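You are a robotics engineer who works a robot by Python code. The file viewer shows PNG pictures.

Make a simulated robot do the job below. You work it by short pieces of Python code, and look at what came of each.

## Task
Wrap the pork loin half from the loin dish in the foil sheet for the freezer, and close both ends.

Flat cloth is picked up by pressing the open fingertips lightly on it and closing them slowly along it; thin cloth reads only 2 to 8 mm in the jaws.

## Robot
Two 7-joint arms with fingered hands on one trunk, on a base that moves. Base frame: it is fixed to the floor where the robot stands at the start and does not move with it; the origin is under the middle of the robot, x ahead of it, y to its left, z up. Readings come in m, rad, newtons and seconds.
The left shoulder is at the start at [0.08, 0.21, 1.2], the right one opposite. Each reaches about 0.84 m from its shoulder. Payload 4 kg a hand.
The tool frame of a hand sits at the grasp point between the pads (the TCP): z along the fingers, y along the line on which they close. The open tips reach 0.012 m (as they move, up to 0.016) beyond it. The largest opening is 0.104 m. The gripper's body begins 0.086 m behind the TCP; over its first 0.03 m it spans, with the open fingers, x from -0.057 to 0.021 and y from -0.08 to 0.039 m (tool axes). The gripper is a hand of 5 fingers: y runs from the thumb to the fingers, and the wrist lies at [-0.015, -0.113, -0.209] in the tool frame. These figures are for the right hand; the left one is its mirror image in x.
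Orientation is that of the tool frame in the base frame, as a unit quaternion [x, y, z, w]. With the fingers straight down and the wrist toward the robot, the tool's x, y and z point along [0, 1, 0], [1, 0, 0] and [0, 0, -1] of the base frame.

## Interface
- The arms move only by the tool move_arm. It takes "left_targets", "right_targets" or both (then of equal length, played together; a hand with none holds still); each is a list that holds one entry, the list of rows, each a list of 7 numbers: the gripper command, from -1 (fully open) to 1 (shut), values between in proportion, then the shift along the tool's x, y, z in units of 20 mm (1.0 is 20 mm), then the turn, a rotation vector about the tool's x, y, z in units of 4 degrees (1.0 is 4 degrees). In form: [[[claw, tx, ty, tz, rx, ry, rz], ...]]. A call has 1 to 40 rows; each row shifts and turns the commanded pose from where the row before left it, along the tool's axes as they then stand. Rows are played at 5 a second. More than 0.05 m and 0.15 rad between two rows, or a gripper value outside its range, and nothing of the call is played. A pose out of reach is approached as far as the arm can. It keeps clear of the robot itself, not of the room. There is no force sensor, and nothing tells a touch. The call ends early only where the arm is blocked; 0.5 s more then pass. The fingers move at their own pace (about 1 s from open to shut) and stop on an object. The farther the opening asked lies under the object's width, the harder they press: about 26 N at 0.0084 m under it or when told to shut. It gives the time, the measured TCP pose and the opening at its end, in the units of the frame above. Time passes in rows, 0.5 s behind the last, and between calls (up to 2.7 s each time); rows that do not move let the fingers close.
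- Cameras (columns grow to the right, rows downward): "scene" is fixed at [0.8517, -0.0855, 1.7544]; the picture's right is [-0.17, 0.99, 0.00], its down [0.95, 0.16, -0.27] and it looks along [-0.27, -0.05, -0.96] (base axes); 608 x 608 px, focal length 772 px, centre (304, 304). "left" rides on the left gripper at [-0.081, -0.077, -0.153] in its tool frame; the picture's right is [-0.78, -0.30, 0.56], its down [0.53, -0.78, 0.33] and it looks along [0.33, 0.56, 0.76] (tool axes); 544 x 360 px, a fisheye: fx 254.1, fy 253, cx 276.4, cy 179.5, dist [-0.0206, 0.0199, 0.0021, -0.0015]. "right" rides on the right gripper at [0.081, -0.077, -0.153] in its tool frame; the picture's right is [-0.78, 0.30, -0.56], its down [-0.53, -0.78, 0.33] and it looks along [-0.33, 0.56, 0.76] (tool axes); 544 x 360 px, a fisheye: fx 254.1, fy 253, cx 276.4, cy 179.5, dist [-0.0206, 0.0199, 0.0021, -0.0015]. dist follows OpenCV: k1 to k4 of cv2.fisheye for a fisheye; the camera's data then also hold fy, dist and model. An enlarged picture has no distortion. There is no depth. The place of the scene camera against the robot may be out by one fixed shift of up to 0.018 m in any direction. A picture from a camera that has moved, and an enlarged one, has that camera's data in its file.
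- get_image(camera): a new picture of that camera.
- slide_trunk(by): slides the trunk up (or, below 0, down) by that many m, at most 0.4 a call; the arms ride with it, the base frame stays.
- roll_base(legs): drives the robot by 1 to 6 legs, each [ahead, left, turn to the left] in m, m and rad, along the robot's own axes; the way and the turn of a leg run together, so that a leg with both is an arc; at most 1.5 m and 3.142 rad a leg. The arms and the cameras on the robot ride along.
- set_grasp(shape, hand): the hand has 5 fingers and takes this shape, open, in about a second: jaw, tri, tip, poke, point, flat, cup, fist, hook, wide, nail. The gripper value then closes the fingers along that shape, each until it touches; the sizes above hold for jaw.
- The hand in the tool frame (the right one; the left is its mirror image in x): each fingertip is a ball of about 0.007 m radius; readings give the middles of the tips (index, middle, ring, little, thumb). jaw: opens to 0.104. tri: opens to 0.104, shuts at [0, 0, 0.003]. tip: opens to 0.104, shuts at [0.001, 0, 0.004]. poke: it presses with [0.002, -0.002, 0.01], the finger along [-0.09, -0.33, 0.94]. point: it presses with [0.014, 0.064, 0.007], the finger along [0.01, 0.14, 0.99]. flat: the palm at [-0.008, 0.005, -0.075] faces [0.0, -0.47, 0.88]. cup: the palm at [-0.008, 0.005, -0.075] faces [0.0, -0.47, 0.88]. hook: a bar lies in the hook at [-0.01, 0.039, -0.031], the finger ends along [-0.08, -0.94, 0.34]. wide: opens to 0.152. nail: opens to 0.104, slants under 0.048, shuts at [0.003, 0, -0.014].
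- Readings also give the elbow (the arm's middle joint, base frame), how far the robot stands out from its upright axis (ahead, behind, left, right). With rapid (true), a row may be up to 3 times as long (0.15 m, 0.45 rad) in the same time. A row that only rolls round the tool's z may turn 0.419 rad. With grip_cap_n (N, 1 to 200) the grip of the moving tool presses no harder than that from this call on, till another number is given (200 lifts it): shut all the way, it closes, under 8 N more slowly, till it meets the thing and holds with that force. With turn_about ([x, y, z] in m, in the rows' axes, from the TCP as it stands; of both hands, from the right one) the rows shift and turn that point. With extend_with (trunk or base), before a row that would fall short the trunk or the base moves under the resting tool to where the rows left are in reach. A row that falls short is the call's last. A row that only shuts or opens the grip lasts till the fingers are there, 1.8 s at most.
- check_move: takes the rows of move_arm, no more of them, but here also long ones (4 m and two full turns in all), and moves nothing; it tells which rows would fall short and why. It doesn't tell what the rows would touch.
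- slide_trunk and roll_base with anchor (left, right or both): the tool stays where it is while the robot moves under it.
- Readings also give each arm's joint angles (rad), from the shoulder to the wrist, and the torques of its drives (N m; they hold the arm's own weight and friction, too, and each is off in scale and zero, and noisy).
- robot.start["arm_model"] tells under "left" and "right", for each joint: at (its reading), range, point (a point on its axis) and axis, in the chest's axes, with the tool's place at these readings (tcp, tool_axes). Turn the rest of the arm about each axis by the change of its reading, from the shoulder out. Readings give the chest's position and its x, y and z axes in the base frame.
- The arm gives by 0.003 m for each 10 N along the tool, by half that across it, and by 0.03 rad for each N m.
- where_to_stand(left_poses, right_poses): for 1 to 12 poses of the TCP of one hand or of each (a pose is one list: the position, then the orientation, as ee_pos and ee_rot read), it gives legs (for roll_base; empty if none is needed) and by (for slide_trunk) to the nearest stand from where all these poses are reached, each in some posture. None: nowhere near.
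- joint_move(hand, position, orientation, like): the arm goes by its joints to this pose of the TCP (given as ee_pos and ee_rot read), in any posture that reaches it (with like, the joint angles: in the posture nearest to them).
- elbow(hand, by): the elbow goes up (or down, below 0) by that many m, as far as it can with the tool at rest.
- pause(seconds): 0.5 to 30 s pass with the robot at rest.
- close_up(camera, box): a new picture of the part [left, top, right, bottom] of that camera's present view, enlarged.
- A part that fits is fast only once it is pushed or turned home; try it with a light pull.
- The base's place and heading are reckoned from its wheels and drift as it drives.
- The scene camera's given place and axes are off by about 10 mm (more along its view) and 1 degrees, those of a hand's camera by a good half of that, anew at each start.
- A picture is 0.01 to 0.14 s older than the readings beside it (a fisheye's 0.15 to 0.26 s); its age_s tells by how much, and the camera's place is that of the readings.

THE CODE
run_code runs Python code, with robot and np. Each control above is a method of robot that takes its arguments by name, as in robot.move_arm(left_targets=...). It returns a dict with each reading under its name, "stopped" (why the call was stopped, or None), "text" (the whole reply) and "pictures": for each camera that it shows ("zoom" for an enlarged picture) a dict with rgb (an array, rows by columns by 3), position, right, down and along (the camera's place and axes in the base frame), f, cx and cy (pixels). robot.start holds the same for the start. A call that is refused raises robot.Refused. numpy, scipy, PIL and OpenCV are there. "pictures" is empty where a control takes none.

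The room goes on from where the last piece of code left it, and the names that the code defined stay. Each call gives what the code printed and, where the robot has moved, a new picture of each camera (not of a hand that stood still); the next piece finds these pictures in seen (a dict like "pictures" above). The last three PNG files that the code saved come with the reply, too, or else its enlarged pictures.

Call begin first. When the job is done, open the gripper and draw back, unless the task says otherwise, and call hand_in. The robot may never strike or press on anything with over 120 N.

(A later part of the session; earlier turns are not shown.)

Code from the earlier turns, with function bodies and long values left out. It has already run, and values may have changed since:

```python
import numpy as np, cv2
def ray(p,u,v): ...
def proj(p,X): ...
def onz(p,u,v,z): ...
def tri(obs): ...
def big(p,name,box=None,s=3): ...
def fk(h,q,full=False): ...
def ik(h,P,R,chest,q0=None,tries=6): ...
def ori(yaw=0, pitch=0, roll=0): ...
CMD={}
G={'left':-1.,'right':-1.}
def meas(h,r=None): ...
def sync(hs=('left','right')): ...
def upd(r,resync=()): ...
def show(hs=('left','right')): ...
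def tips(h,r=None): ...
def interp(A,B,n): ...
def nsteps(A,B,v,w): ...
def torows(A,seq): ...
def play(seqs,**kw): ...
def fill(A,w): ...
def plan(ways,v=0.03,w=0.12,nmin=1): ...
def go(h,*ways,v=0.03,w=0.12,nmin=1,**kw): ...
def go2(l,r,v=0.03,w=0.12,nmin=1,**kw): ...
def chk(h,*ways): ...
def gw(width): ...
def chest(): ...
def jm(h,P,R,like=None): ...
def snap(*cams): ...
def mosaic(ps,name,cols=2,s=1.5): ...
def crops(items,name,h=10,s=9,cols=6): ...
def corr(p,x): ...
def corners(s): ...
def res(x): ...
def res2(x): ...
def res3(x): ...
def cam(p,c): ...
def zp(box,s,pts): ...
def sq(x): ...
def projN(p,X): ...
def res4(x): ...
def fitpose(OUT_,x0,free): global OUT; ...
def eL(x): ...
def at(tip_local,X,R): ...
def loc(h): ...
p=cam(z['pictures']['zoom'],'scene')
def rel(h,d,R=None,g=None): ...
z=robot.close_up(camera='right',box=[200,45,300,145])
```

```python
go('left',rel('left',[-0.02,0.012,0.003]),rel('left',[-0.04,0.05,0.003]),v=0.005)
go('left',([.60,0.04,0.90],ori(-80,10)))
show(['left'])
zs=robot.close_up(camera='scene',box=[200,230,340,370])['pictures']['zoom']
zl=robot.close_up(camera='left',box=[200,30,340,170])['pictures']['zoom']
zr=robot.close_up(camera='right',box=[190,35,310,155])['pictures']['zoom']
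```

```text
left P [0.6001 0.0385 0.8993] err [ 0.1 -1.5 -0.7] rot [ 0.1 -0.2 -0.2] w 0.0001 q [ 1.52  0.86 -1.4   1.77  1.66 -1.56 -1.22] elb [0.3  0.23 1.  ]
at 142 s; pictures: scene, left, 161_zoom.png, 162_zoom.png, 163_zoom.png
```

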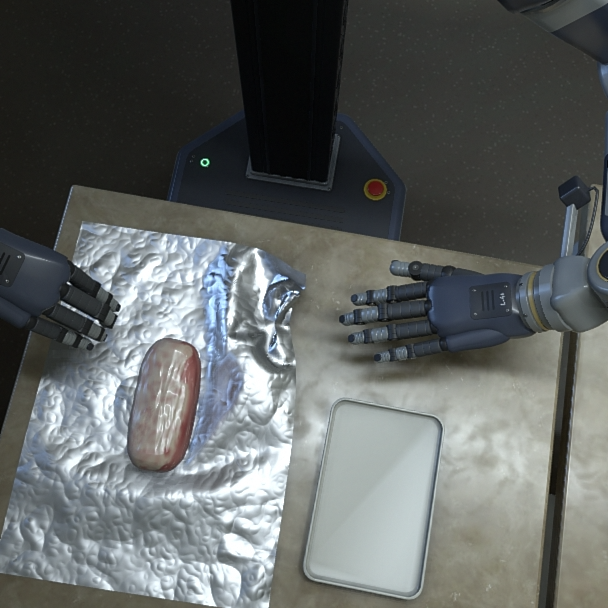

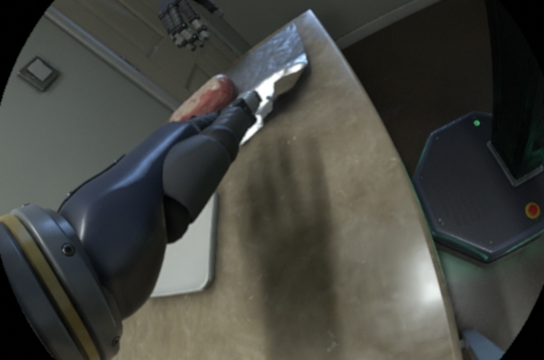

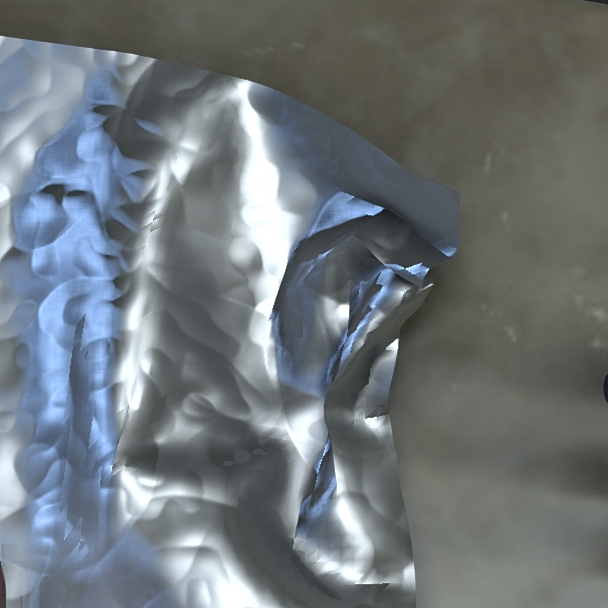

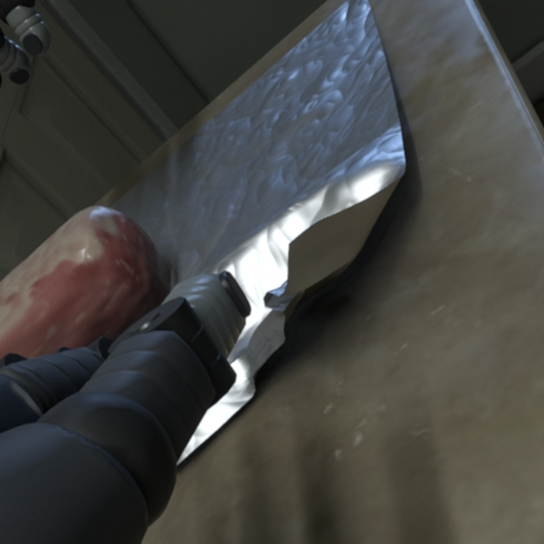

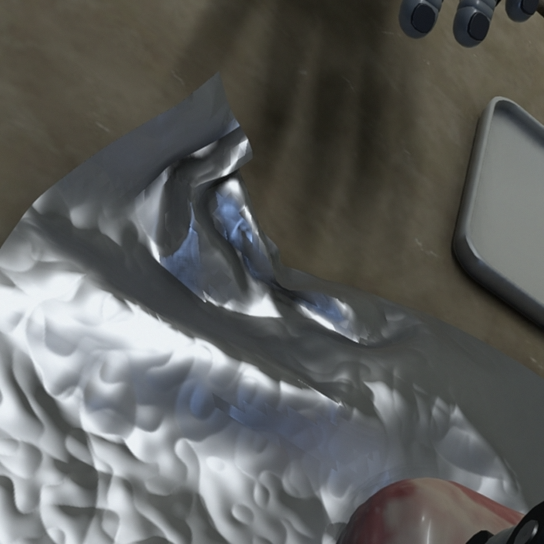

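```python
a,b,c_=cam(zs,'scene'),cam(zr,'right'),cam(zl,'left')
print('corner',tri([(a,461,193),(b,218,73),(c_,290,244)]))
print('kink',tri([(a,455,255),(b,249,152),(c_,268,298)]))
print('k2',tri([(a,433,285),(b,240,178),(c_,286,316)]))
print('near dip',tri([(a,246,80),(b,33,206),(c_,404,170)]))
```

```text
corner (array([ 0.5751, -0.1103,  0.911 ]), [0.0002, 0.0024, 0.0023])
kink (array([ 0.5927, -0.1124,  0.8974]), [0.0053, 0.0061, 0.0016])
k2 (array([ 0.5956, -0.1162,  0.8862]), [0.0022, 0.0043, 0.003])
near dip (array([ 0.5421, -0.1738,  0.8757]), [0.0016, 0.0026, 0.002])
at 142 s; pictures: none, as the robot has not moved
```

```python
go('right',([.585,-0.30,0.95],ori(75,1.8),gw(0.06)),([.585,-0.30,0.88],))
for z in (0.874,0.872,0.870,0.868):
    r=go('right',([.585,-0.30,z],)); P,R=meas('right'); print(z,P,tips('right')[:,2],np.round(r['right_joint torques'],1))
    if P[2]-z>0.002: break
go('left',([.60,0.0,0.97],ori(-70,20)))
r=upd(robot.set_grasp(shape='tri',hand='left')); G['left']=-1
Rc=ori(-62,35); Pc=np.array([.578,-0.119,0.901])
chk('left',(Pc-Rc[:,2]*0.05,Rc,gw(.04)),(Pc,))
go('left',(Pc-Rc[:,2]*0.05,Rc,gw(.04)))
show(); print(tips('left'))
z=robot.close_up(camera='left',box=[200,110,380,290])
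```

```text
0.874 [ 0.5813 -0.2971  0.8732] [0.8702 0.8708 0.8742 0.8858 0.8694] [-0.   4.8  2.9  2.5  0.4  0.6  0.1]
0.872 [ 0.5813 -0.2968  0.8729] [0.8698 0.8705 0.8739 0.8855 0.8684] [0.2 4.6 2.1 1.5 0.2 0.6 0. ]
0.87 [ 0.5825 -0.2976  0.8711] [0.8678 0.8684 0.8717 0.8833 0.8669] [-0.1  5.1  2.2  1.   0.1  0.3 -0. ]
0.868 [ 0.5808 -0.2988  0.8725] [0.8691 0.8696 0.8731 0.8846 0.8687] [ 0.   5.4  1.   0.2 -0.1 -0.1 -0. ]
every row is in reach
left fingertips at the last pose, as now bent (base frame): [[0.592, -0.166, 0.931], [0.61, -0.16, 0.932], [0.583, -0.076, 0.939], [0.593, -0.066, 0.942], [0.55, -0.087, 0.867]]
left P [ 0.5633 -0.0937  0.9409] err [-1.2361 -0.0219 -1.0576] rot [ 0.2  0.  -0.3] w 0.0395 q [ 1.61 -0.32 -0.9   2.17  1.12 -2.01 -1.29] elb [ 0.3  -0.11  0.92]
right P [ 0.5811 -0.299   0.8728] err [-3.9  1.   4.8] rot [-1.   0.1 -0.1] w 0.0595 q [ 1.23  0.57 -1.55  2.04  1.04 -1.45 -0.65] elb [ 0.35 -0.58  0.95]
[[ 0.5673 -0.1193  0.9528]
 [ 0.5834 -0.1115  0.9535]
 [ 0.5683 -0.0485  0.9821]
 [ 0.5752 -0.0401  0.9874]
 [ 0.5534 -0.0743  0.9227]]
at 151 s; pictures: scene, right, left, 174_zoom.png
```

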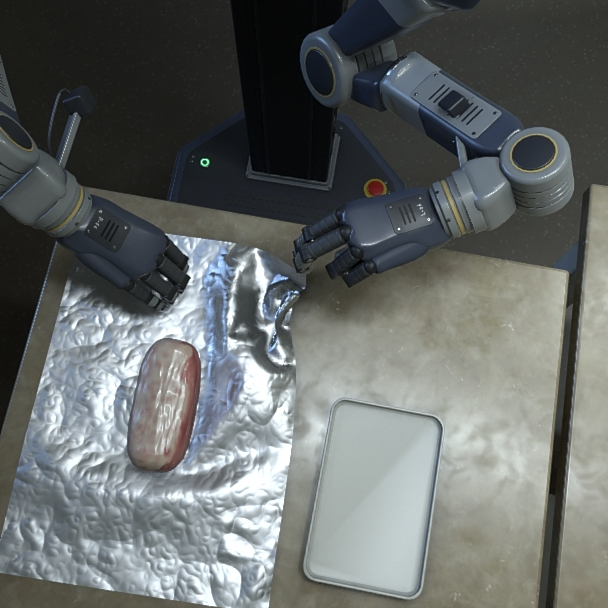

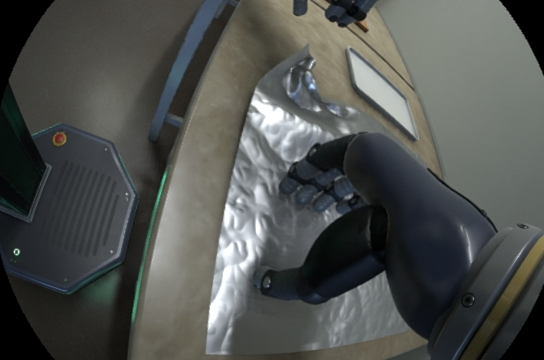

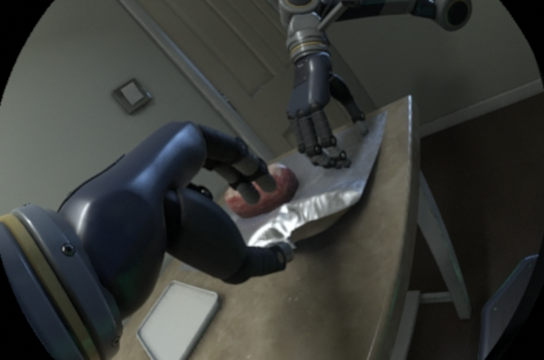

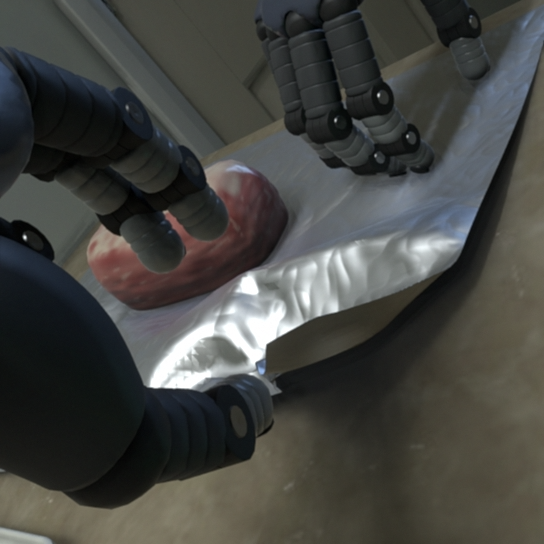

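```python
go('left',(Pc+[0.001,0,0.0005],),v=0.01)
z=robot.close_up(camera='left',box=[210,140,330,260])
z=robot.close_up(camera='right',box=[250,0,370,120])
r=go('left',(None,None,gw(0.003)),nmin=6,grip_cap_n=12)
r=go('left',(None,None,1),nmin=4)
print(r['left_gripper_width'],loc('left')); show(['left'])
z=robot.close_up(camera='left',box=[210,140,330,260])
```

```text
0.0 [[-0.0084  0.0051  0.0047]
 [ 0.0087  0.0019  0.0032]
 [ 0.024  -0.0082 -0.062 ]
 [ 0.0355 -0.0079 -0.0679]
 [-0.0004 -0.0057  0.0036]]
left P [ 0.5776 -0.1192  0.9008] err [-1.4 -0.2 -0.7] rot [ 0.2  0.  -0.3] w 0.0 q [ 1.35 -0.36 -0.75  2.07  1.04 -1.83 -1.43] elb [ 0.27 -0.11  0.92]
at 158 s; pictures: scene, left, 177_zoom.png, 178_zoom.png, 181_zoom.png
```

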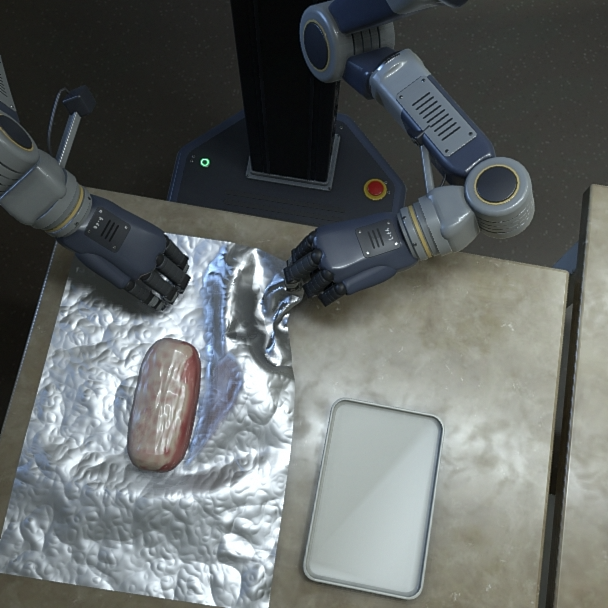

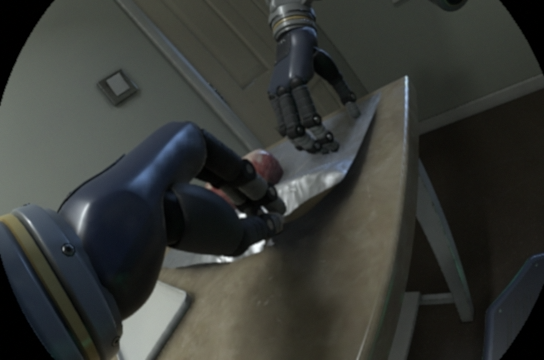

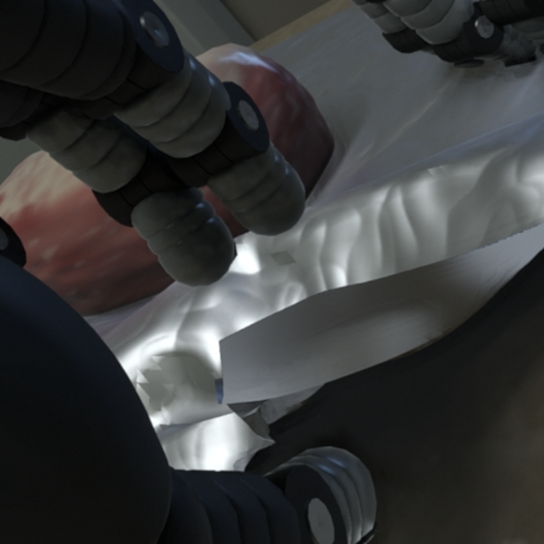

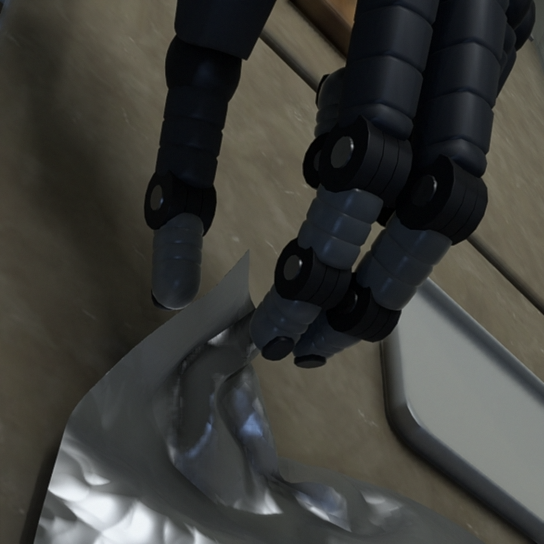

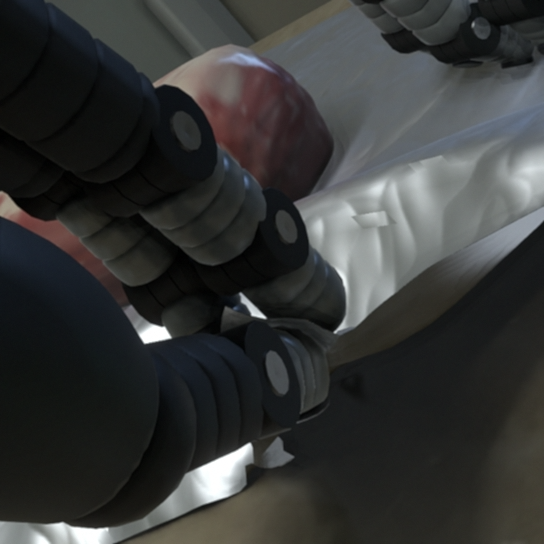

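```python
r=go('left',([.556,-0.112,0.906],),v=0.004)
show(['left']); print(loc('left')[[0,1,4]])
z=robot.close_up(camera='scene',box=[180,220,380,420])
z=robot.close_up(camera='right',box=[230,0,400,170])
```

```text
left P [ 0.5568 -0.1103  0.9048] err [ 0.8  1.7 -1.2] rot [ 0.2  0.  -0.3] w 0.0 q [ 1.22 -0.38 -0.56  2.12  1.1  -1.87 -1.44] elb [ 0.26 -0.11  0.93]
[[-0.0084  0.0051  0.0047]
 [ 0.0087  0.0019  0.0032]
 [-0.0004 -0.0057  0.0036]]
at 160 s; pictures: scene, left, 184_zoom.png, 185_zoom.png
```

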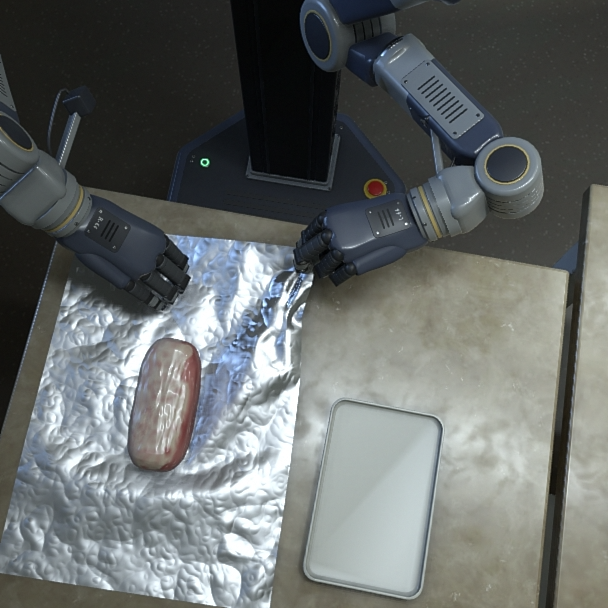

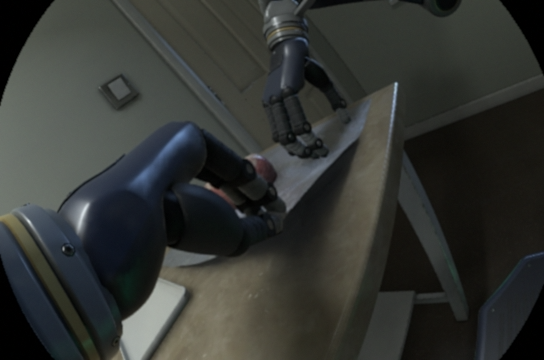

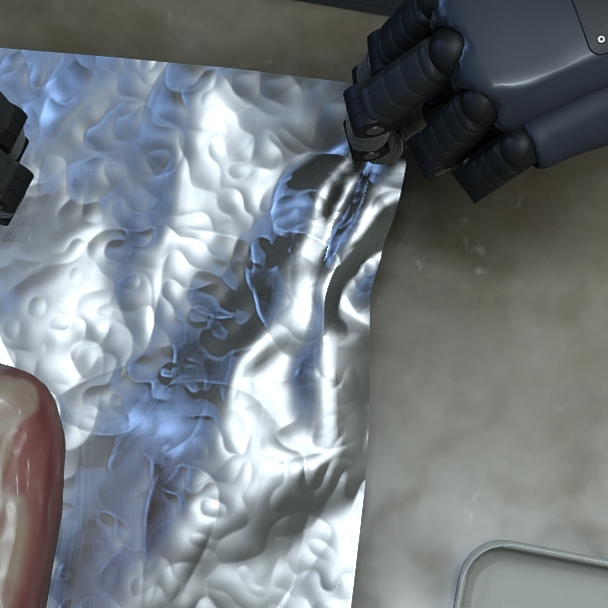

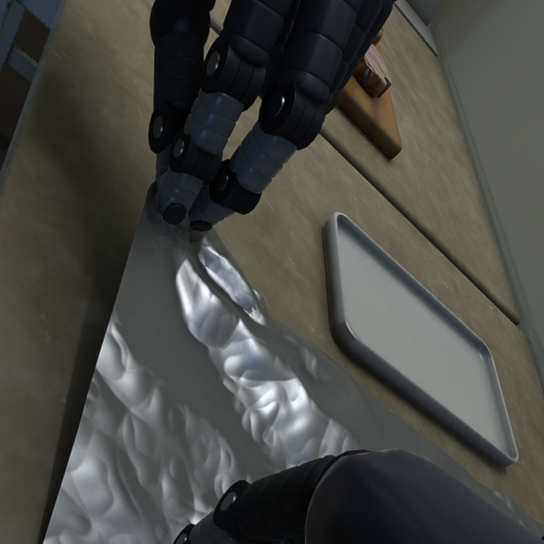

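```python
r=go('left',([.557,-0.124,0.928],ori(-62,30)),([.558,-0.141,0.948],ori(-64,25)),v=0.005)
show(['left']); print(loc('left')[[0,1,4]])
zs=robot.close_up(camera='scene',box=[100,220,420,540])['pictures']['zoom']
zr=robot.close_up(camera='right',box=[230,0,430,200])['pictures']['zoom']
zl=robot.close_up(camera='left',box=[120,130,320,330])['pictures']['zoom']
```

```text
left P [ 0.5586 -0.141   0.9461] err [ 0.6  0.  -1.9] rot [-0.1  0.  -0.2] w 0.0 q [ 1.11 -0.21 -0.83  2.29  0.94 -1.78 -1.03] elb [ 0.27 -0.06  0.91]
[[-0.0084  0.0051  0.0047]
 [ 0.0087  0.0019  0.0032]
 [-0.0004 -0.0057  0.0036]]
at 163 s; pictures: scene, left, 188_zoom.png, 189_zoom.png, 190_zoom.png
```

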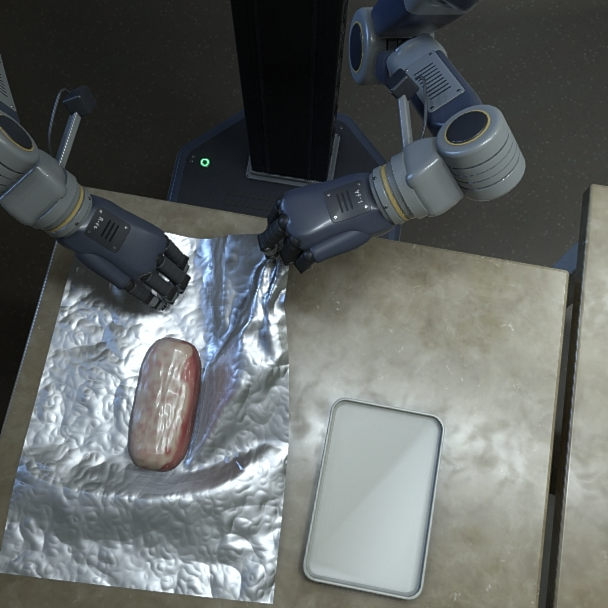

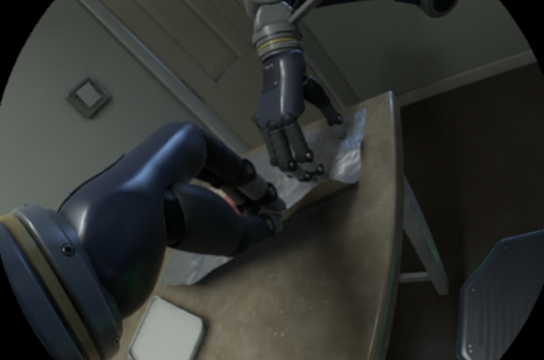

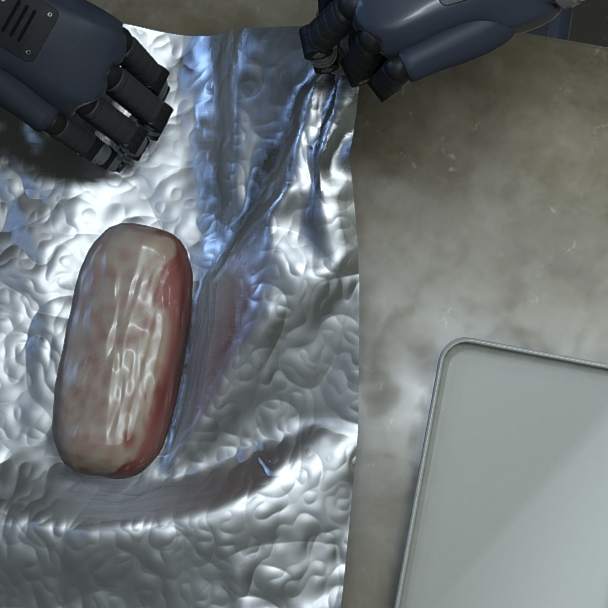

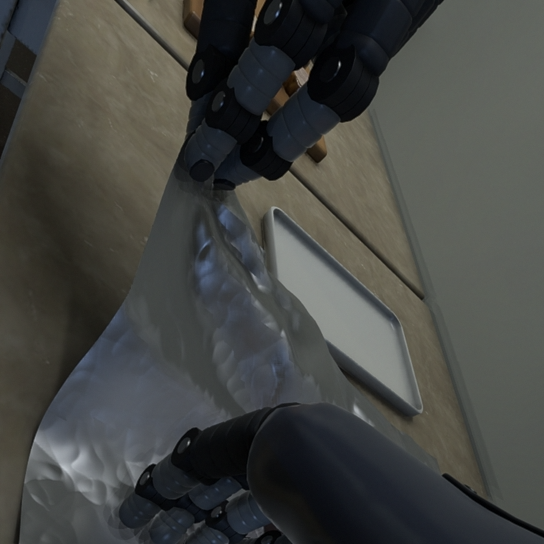

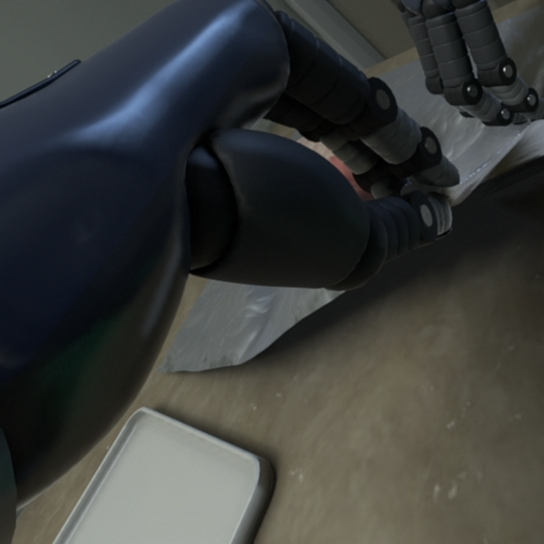

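```python
r=go('left',([.559,-0.165,0.967],ori(-68,15)),v=0.005)
s1=snap('scene')['scene']
go('left',(None,None,gw(0.035)),nmin=4)
go('left',(CMD['left'][0]-CMD['left'][1][:,2]*0.04,),v=0.01)
go('left',([.62,0.0,1.02],ori(-85,5)))
r=upd(robot.elbow(hand='left',by=0.15)); show()
mosaic([s1],'m.png',cols=1,s=1)
```

```text
left P [ 0.6196 -0.      1.0193] err [-0.4 -0.  -0.7] rot [-0.  -0.1 -0.2] w 0.0325 q [ 1.3   1.53 -1.47  1.82  2.17 -1.27 -1.03] elb [0.37 0.3  1.18]
right P [ 0.5815 -0.2983  0.8724] err [-3.5  1.7  4.4] rot [-0.9  0.1 -0.1] w 0.0527 q [ 1.24  0.58 -1.56  2.04  1.04 -1.44 -0.65] elb [ 0.35 -0.58  0.95]
at 173 s; pictures: scene, right, left, m.png
```

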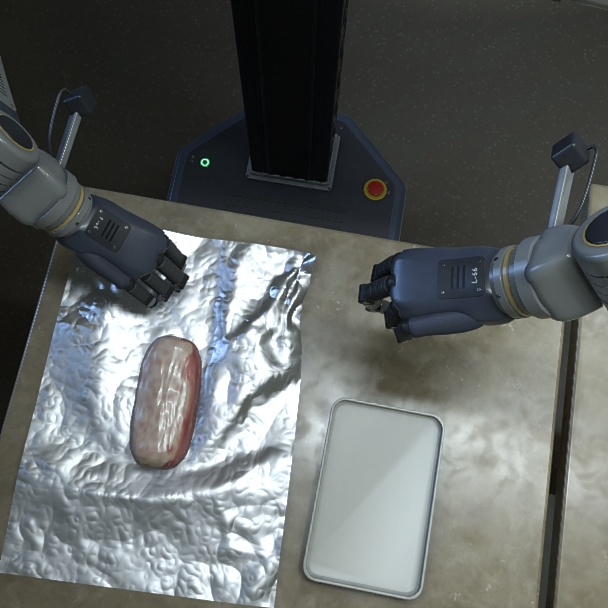

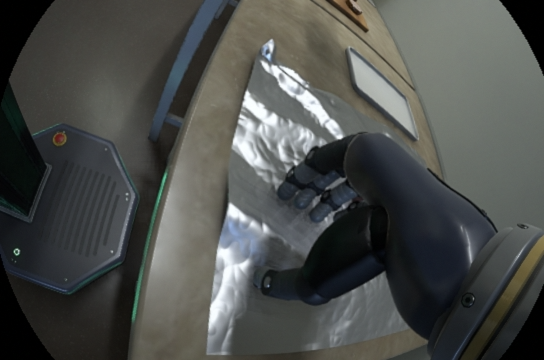

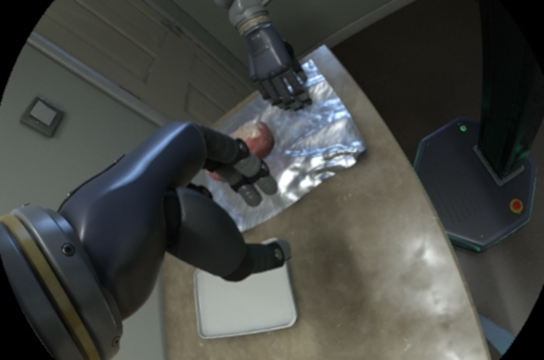

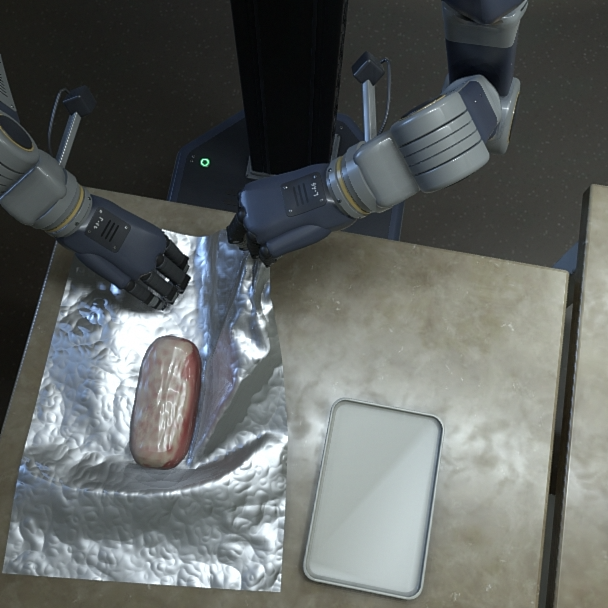

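```python
go('right',([.585,-0.30,0.90],),v=0.01)
go('right',([.64,-0.36,0.97],ori(80),-1))
go('left',([.70,0.05,0.96],ori(-80,25),-1),([.70,0.05,0.925],ori(-80,35),-1))
show()
zs=robot.close_up(camera='scene',box=[80,225,420,565])['pictures']['zoom']
zl=robot.close_up(camera='left',box=[190,60,410,280])['pictures']['zoom']
zr=robot.close_up(camera='right',box=[170,20,370,200])['pictures']['zoom']
```

```text
left P [0.7001 0.0507 0.9256] err [0.1 0.7 0.6] rot [0.2 0.1 0.3] w 0.1013 q [ 1.24  1.06 -1.46  1.18  2.32 -1.44 -1.63] elb [0.38 0.26 1.05]
right P [ 0.6377 -0.3577  0.9698] err [-2.3  2.3 -0.2] rot [-0.2 -0.1 -0.2] w 0.1033 q [ 0.98  0.93 -1.11  1.88  1.45 -1.64 -0.68] elb [ 0.43 -0.62  1.01]
at 179 s; pictures: scene, right, left, 203_zoom.png, 204_zoom.png, 205_zoom.png
```

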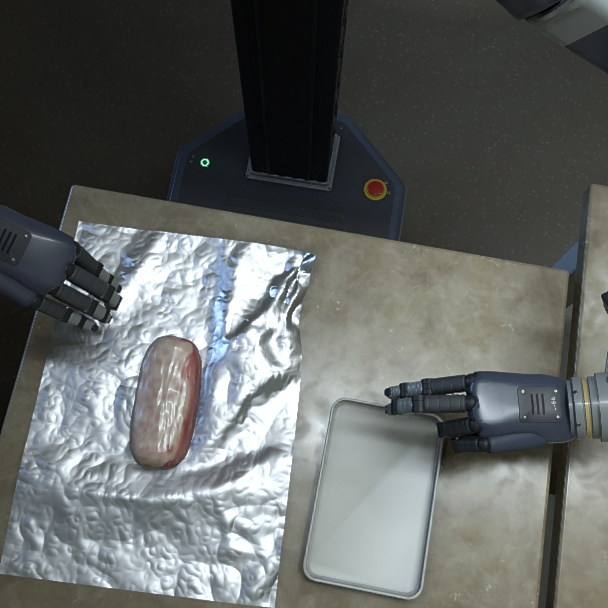

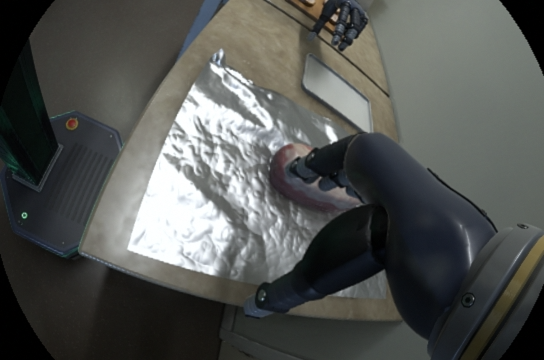

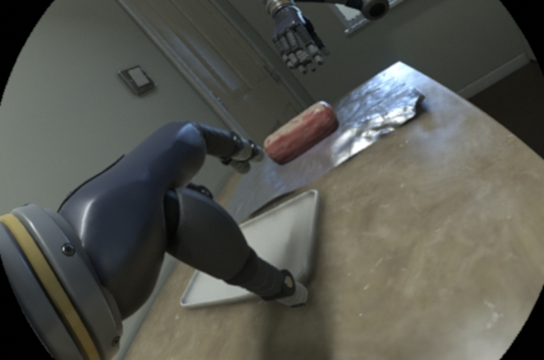

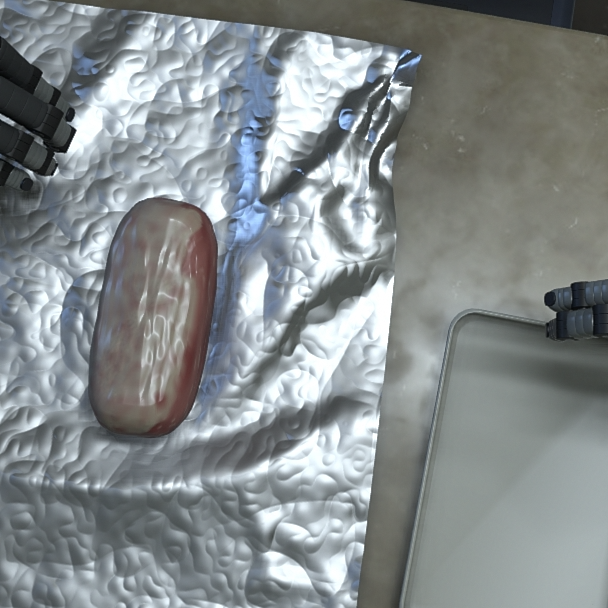

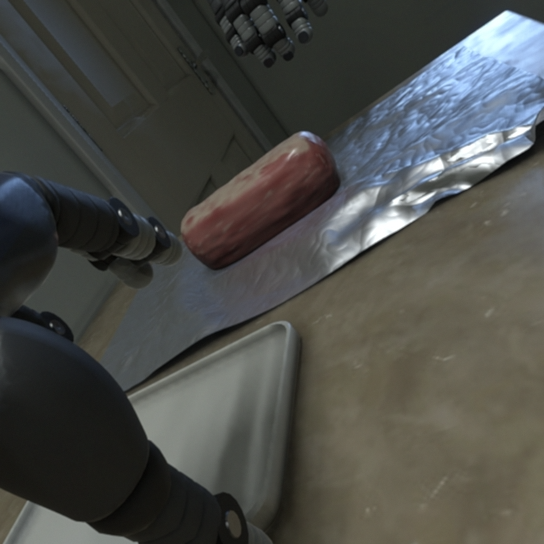

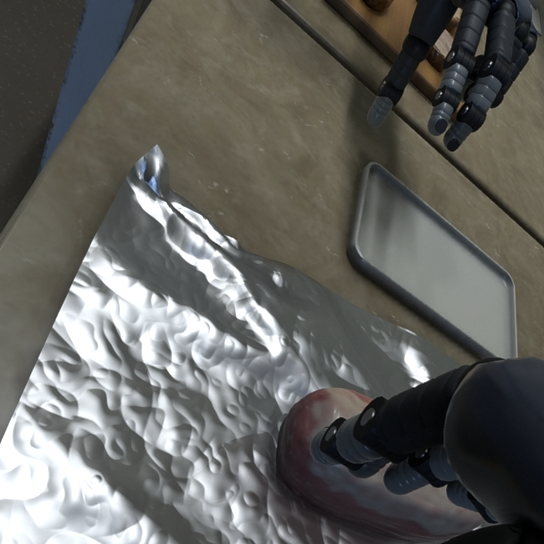

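```python
print(tri([(cam(zs,'scene'),421,53),(cam(zr,'right'),157,144)]))
zl=robot.close_up(camera='left',box=[370,65,450,145])['pictures']['zoom']
zs=robot.close_up(camera='scene',box=[255,230,345,320])['pictures']['zoom']
r=upd(robot.set_grasp(shape='tri',hand='right')); G['right']=-1
go('right',([.60,-0.25,0.99],ori(85)),([.56,-0.15,0.96],ori(85,-10),gw(0.04)))
show(['right'])
zr=robot.close_up(camera='right',box=[170,110,330,270])['pictures']['zoom']
```

```text
(array([ 0.5437, -0.1044,  0.889 ]), [0.0013, 0.0013])
right P [ 0.5583 -0.1481  0.9602] err [-1.7  1.9  0.2] rot [-0.3  0.2  0. ] w 0.0427 q [ 0.23  1.09 -1.25  1.9   1.17 -1.53  0.02] elb [ 0.57 -0.49  1.06]
at 182 s; pictures: scene, right, 207_zoom.png, 208_zoom.png, 211_zoom.png
```

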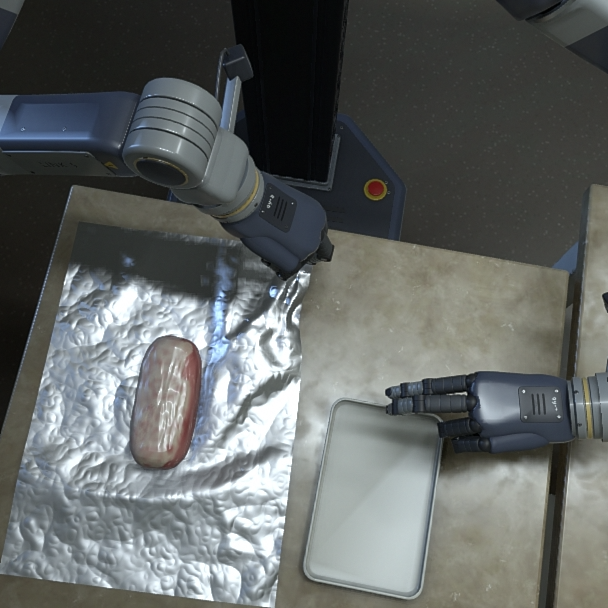

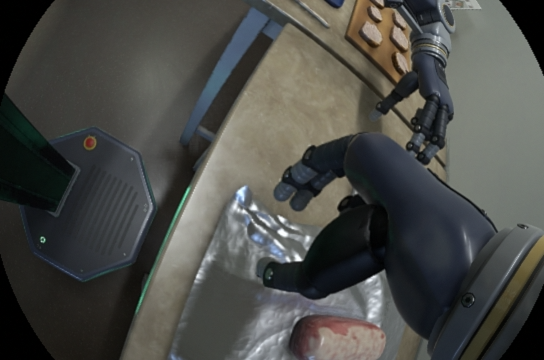

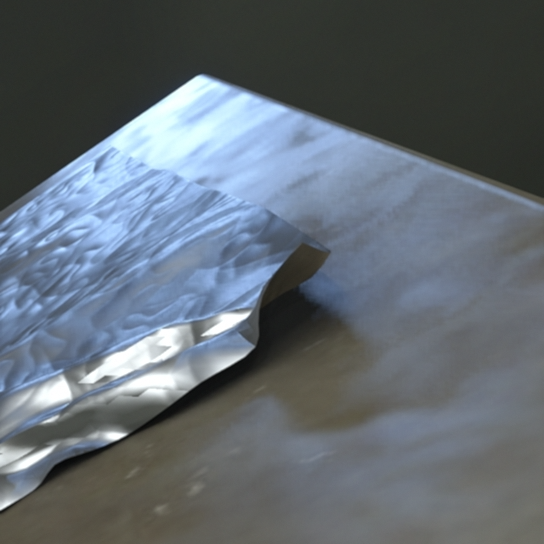

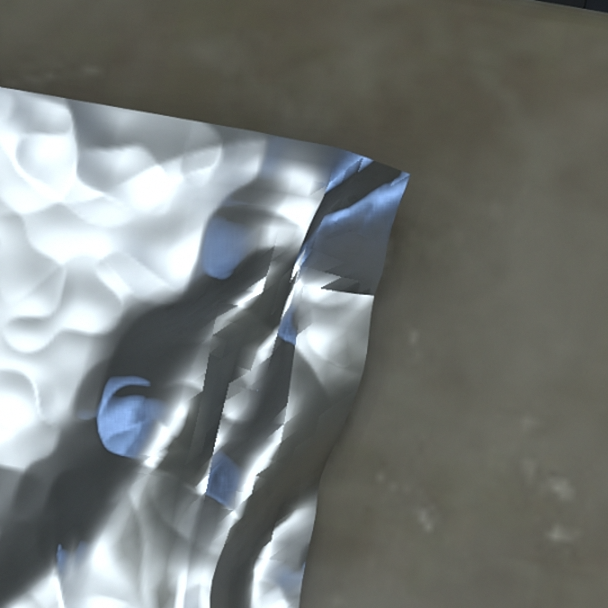

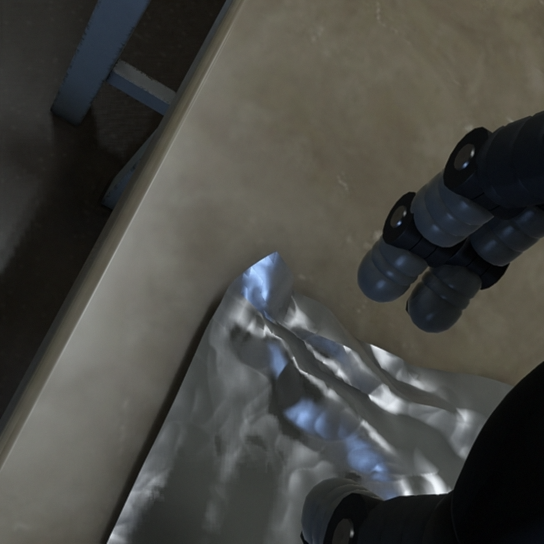

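```python
a,b,c_=cam(zs,'scene'),cam(zr,'right'),cam(zl,'left')
print('corner',tri([(a,409,175),(b,276,252),(c_,331,252)]))
print('e1',tri([(a,374,294),(b,292,295),(c_,260,308)]))
print('n1',tri([(a,365,156),(b,250,266)]))
print('ridge',tri([(a,296,275),(b,263,315)]), tri([(a,210,492),(b,305,372)]))
```

```text
corner (array([ 0.5423, -0.1037,  0.8824]), [0.0007, 0.0047, 0.0042])
e1 (array([ 0.5591, -0.1097,  0.8739]), [0.0037, 0.0037, 0.0046])
n1 (array([ 0.5401, -0.1126,  0.8833]), [0.0007, 0.0007])
ridge (array([ 0.5573, -0.1214,  0.8643]), [0.0001, 0.0001]) (array([ 0.5917, -0.1297,  0.8384]), [0.0021, 0.0021])
at 182 s; pictures: none, as the robot has not moved
```

```python
Rr_=ori(85,-15)
go('right',([.5535,-0.115,0.92],Rr_,gw(0.04)),v=0.015)
go('right',([.5535,-0.115,0.880],),v=0.008); print(tips('right'))
zr=robot.close_up(camera='right',box=[200,140,340,280])
go('right',([.5535,-0.121,0.8775],None,gw(0.003)),nmin=8,grip_cap_n=12)
r=go('right',(None,None,1),nmin=4); print(r['right_gripper_width'],tips('right'))
go('right',([.555,-0.122,0.905],),v=0.005)
zr=robot.close_up(camera='right',box=[200,140,340,280])
zl=robot.close_up(camera='left',box=[330,30,470,170])
```

```text
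[[ 0.5459 -0.0876  0.8676]
 [ 0.5633 -0.09    0.8677]
 [ 0.5777 -0.1086  0.9338]
 [ 0.5902 -0.1091  0.941 ]
 [ 0.5501 -0.1418  0.8833]]
0.0 [[ 0.5441 -0.1166  0.8735]
 [ 0.5628 -0.1194  0.8745]
 [ 0.5793 -0.1122  0.9373]
 [ 0.5891 -0.1122  0.9431]
 [ 0.5532 -0.1233  0.875 ]]
at 193 s; pictures: scene, right, 215_zoom.png, 219_zoom.png, 220_zoom.png
```

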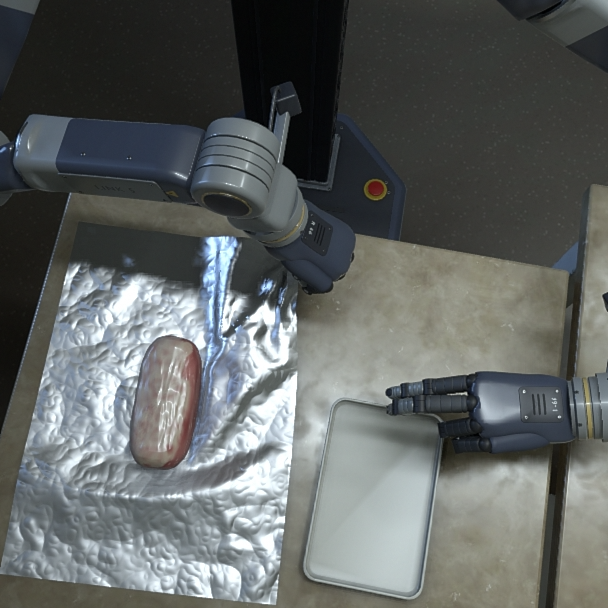

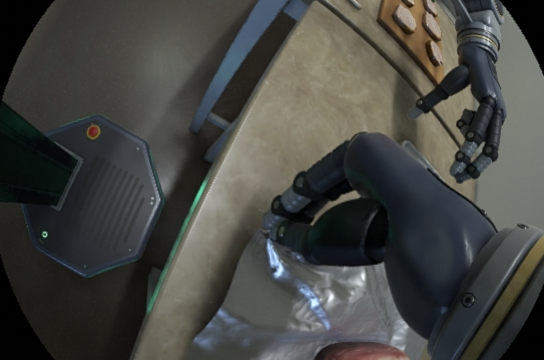

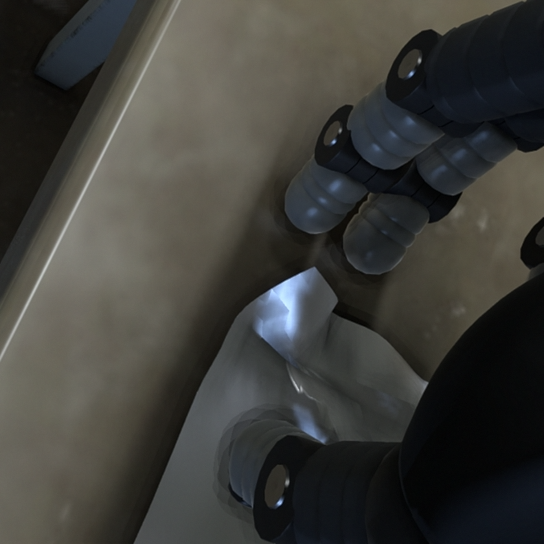

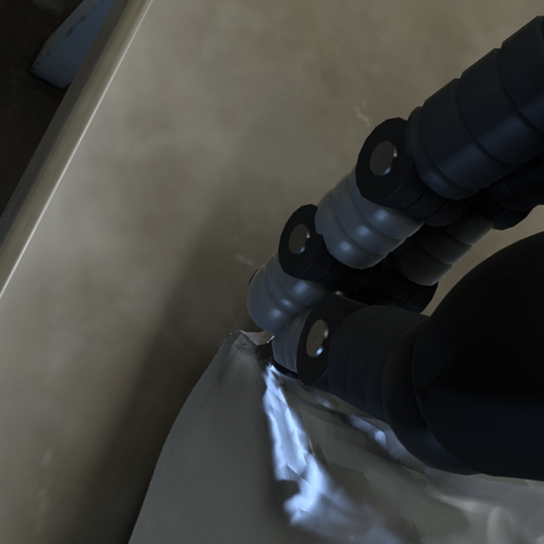

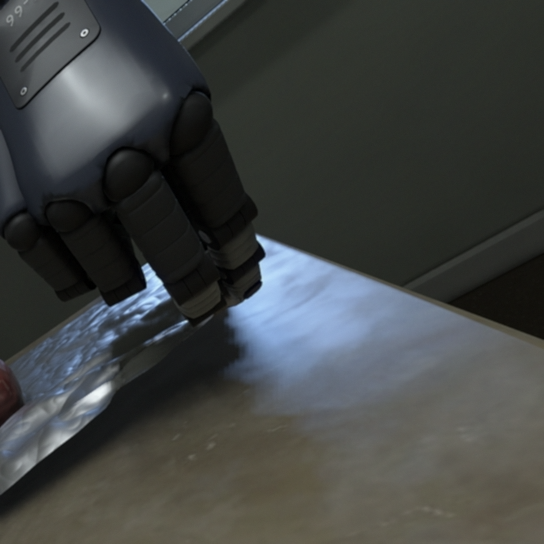

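```python
go('right',([.556,-0.135,0.935],ori(85,-8)),([.558,-0.160,0.965],ori(85,0)),v=0.006)
show(['right'])
zs=robot.close_up(camera='scene',box=[80,225,420,565])['pictures']['zoom']
zl=robot.close_up(camera='left',box=[200,40,420,260])['pictures']['zoom']
```

```text
right P [ 0.5578 -0.1575  0.9647] err [-0.2  2.5 -0.3] rot [-0.2 -0.1 -0. ] w 0.0 q [ 0.42  0.99 -1.27  2.01  1.17 -1.4  -0.08] elb [ 0.53 -0.54  1.03]
at 197 s; pictures: scene, right, 223_zoom.png, 224_zoom.png
```

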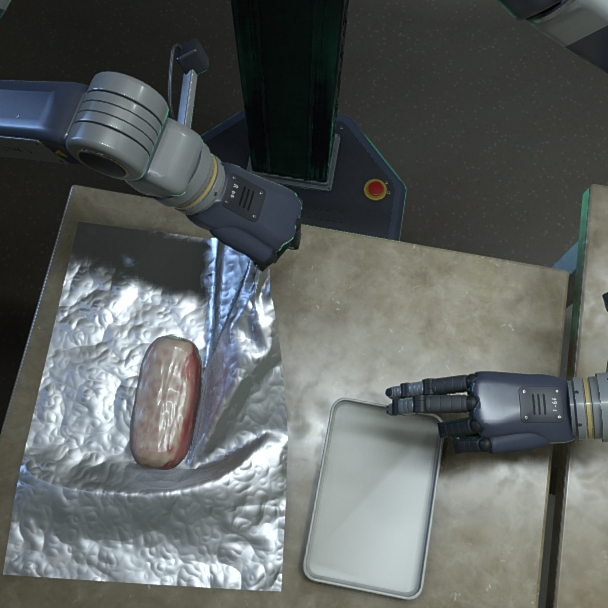

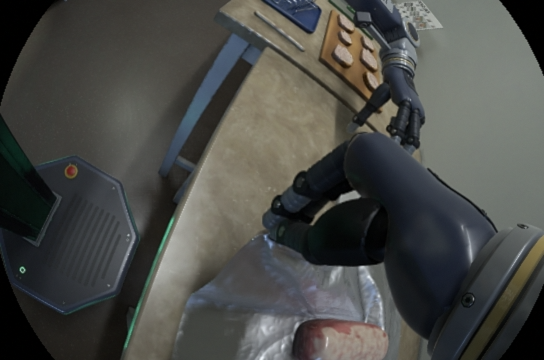

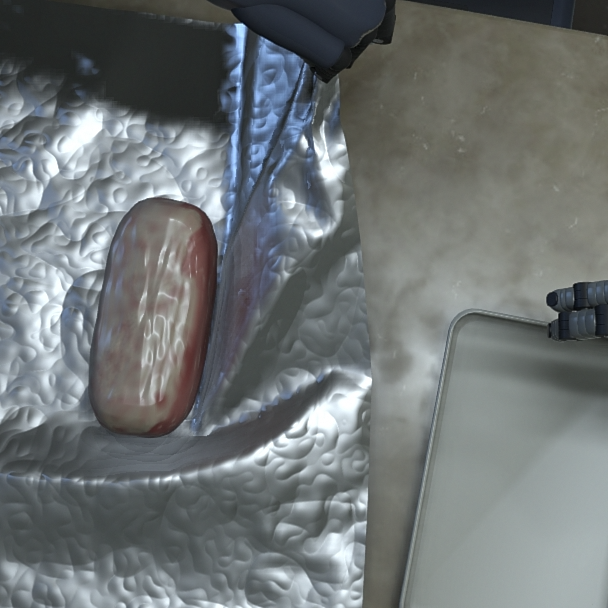

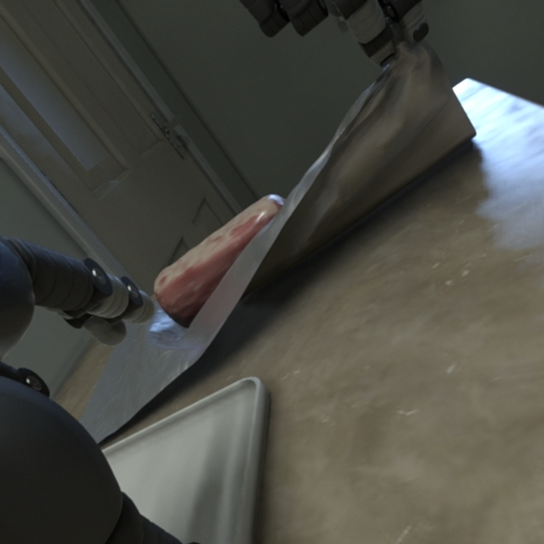

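```python
def dpoly(q,poly):
    poly=np.array(poly,float); a,b=poly[:-1],poly[1:]; t=np.clip(((q-a)*(b-a)).sum(1)/((b-a)**2).sum(1),0,1)
    return np.linalg.norm(a+(b-a)*t[:,None]-q,axis=1).min()
def curve(pa,pts,pb,poly,zr_=(0.855,1.02)):
    out=[]
    for u,v in pts:
        zz=np.arange(*zr_,0.001); d=[dpoly(proj(pb,onz(pa,u,v,z)),poly) for z in zz]; k=int(np.argmin(d))
        out.append(np.r_[onz(pa,u,v,zz[k]),d[k]])
    return np.array(out)
print(curve(cam(zs,'scene'),[(340,100),(350,165),(358,220),(366,290),(371,360),(371,420),(367,500),(365,580)],cam(zl,'left'),[(385,70),(362,95),(335,140),(330,158),(295,205),(262,260),(235,305),(205,352),(190,367),(140,410),(100,442)]))
```

```text
[[ 0.5981 -0.1468  0.942   0.2281]
 [ 0.6337 -0.135   0.926   0.2485]
 [ 0.6647 -0.1251  0.914   0.0889]
 [ 0.7044 -0.1138  0.897   0.6634]
 [ 0.7449 -0.1042  0.88    0.6   ]
 [ 0.781  -0.0983  0.874   0.6068]
 [ 0.8291 -0.093   0.867   0.3915]
 [ 0.8763 -0.0865  0.862  13.3234]]
at 197 s; pictures: none, as the robot has not moved
```

```python
Rl=ori(-88,40)
chk('left',([.728,-0.08,0.92],Rl,gw(0.032)),([.728,-0.09,0.887],),([.728,-0.131,0.887],))
go('left',([.728,-0.07,0.925],Rl,gw(0.032)))
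t=loc('left'); zc=0.869-(t@Rl.T)[4,2]; print(zc)
go('left',([.728,-0.095,zc],),v=0.01); print(tips('left'))
go('left',([.728,-0.131,zc],),v=0.006); print(tips('left')); show(['left'])
zl=robot.close_up(camera='left',box=[200,140,340,280])
```

```text
every row is in reach
left fingertips at the last pose, as now bent (base frame): [[0.722, -0.178, 0.922], [0.739, -0.178, 0.922], [0.752, -0.089, 0.924], [0.763, -0.084, 0.929], [0.726, -0.086, 0.846]]
0.8875360084877398
[[ 0.72   -0.1136  0.9007]
 [ 0.7372 -0.1129  0.9005]
 [ 0.7507 -0.0517  0.9267]
 [ 0.7622 -0.0452  0.9307]
 [ 0.7267 -0.0767  0.8725]]
[[ 0.7216 -0.1505  0.899 ]
 [ 0.7388 -0.1499  0.8988]
 [ 0.7525 -0.0887  0.9249]
 [ 0.764  -0.0822  0.929 ]
 [ 0.7277 -0.1133  0.8691]]
left P [ 0.7289 -0.1303  0.8872] err [ 0.9    0.7   -0.336] rot [ 0.1  0.  -0.3] w 0.032 q [ 0.84  0.92 -1.46  1.13  2.33 -1.21 -1.68] elb [0.46 0.19 1.02]
at 204 s; pictures: scene, left, 230_zoom.png
```

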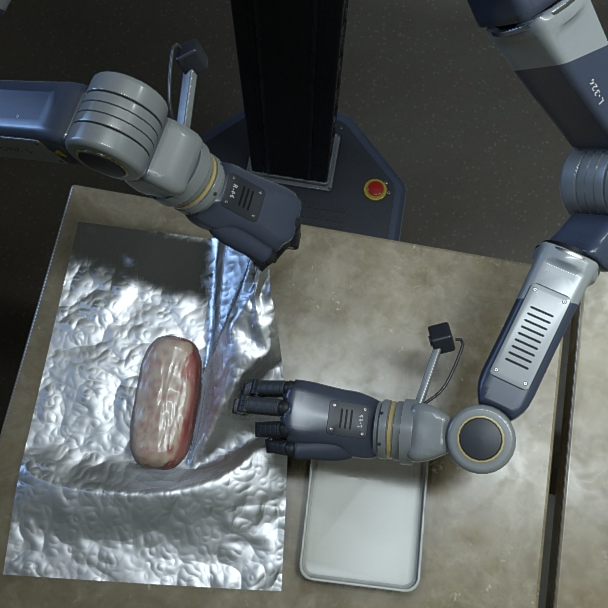

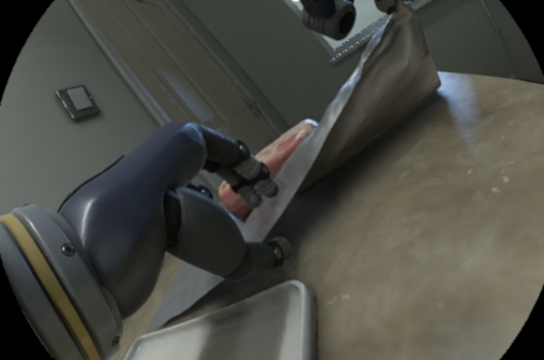

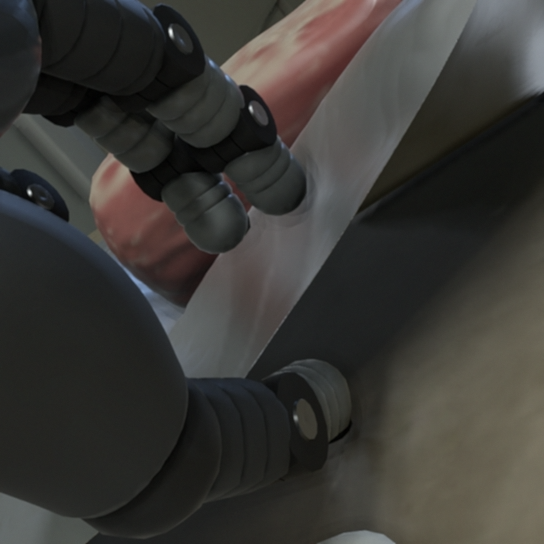

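```python
go('left',([.728,-0.131,0.889],None,gw(0.003)),nmin=6,grip_cap_n=12)
r=go('left',(None,None,1),nmin=4); print(r['left_gripper_width'],tips('left'))
zl=robot.close_up(camera='left',box=[200,140,340,280])
go('left',([.729,-0.137,0.912],ori(-89,32)),([.73,-0.150,0.935],ori(-90,22)),v=0.006)
show()
zl=robot.close_up(camera='left',box=[160,100,400,340])
```

```text
0.0026 [[ 0.7196 -0.1384  0.8901]
 [ 0.7371 -0.1347  0.8893]
 [ 0.752  -0.0833  0.9362]
 [ 0.7642 -0.0791  0.9393]
 [ 0.7269 -0.1278  0.8841]]
left P [ 0.73   -0.1513  0.9355] err [ 0.  -1.3  0.5] rot [-0.  -0.1  0. ] w 0.0018 q [ 0.76  1.22 -1.54  1.34  2.2  -1.05 -1.3 ] elb [0.5  0.21 1.1 ]
right P [ 0.5579 -0.158   0.9645] err [-0.1  2.  -0.5] rot [-0.3 -0.1  0.1] w 0.0 q [ 0.42  0.99 -1.28  2.01  1.17 -1.4  -0.08] elb [ 0.53 -0.53  1.03]
at 210 s; pictures: scene, left, 234_zoom.png, 236_zoom.png
```

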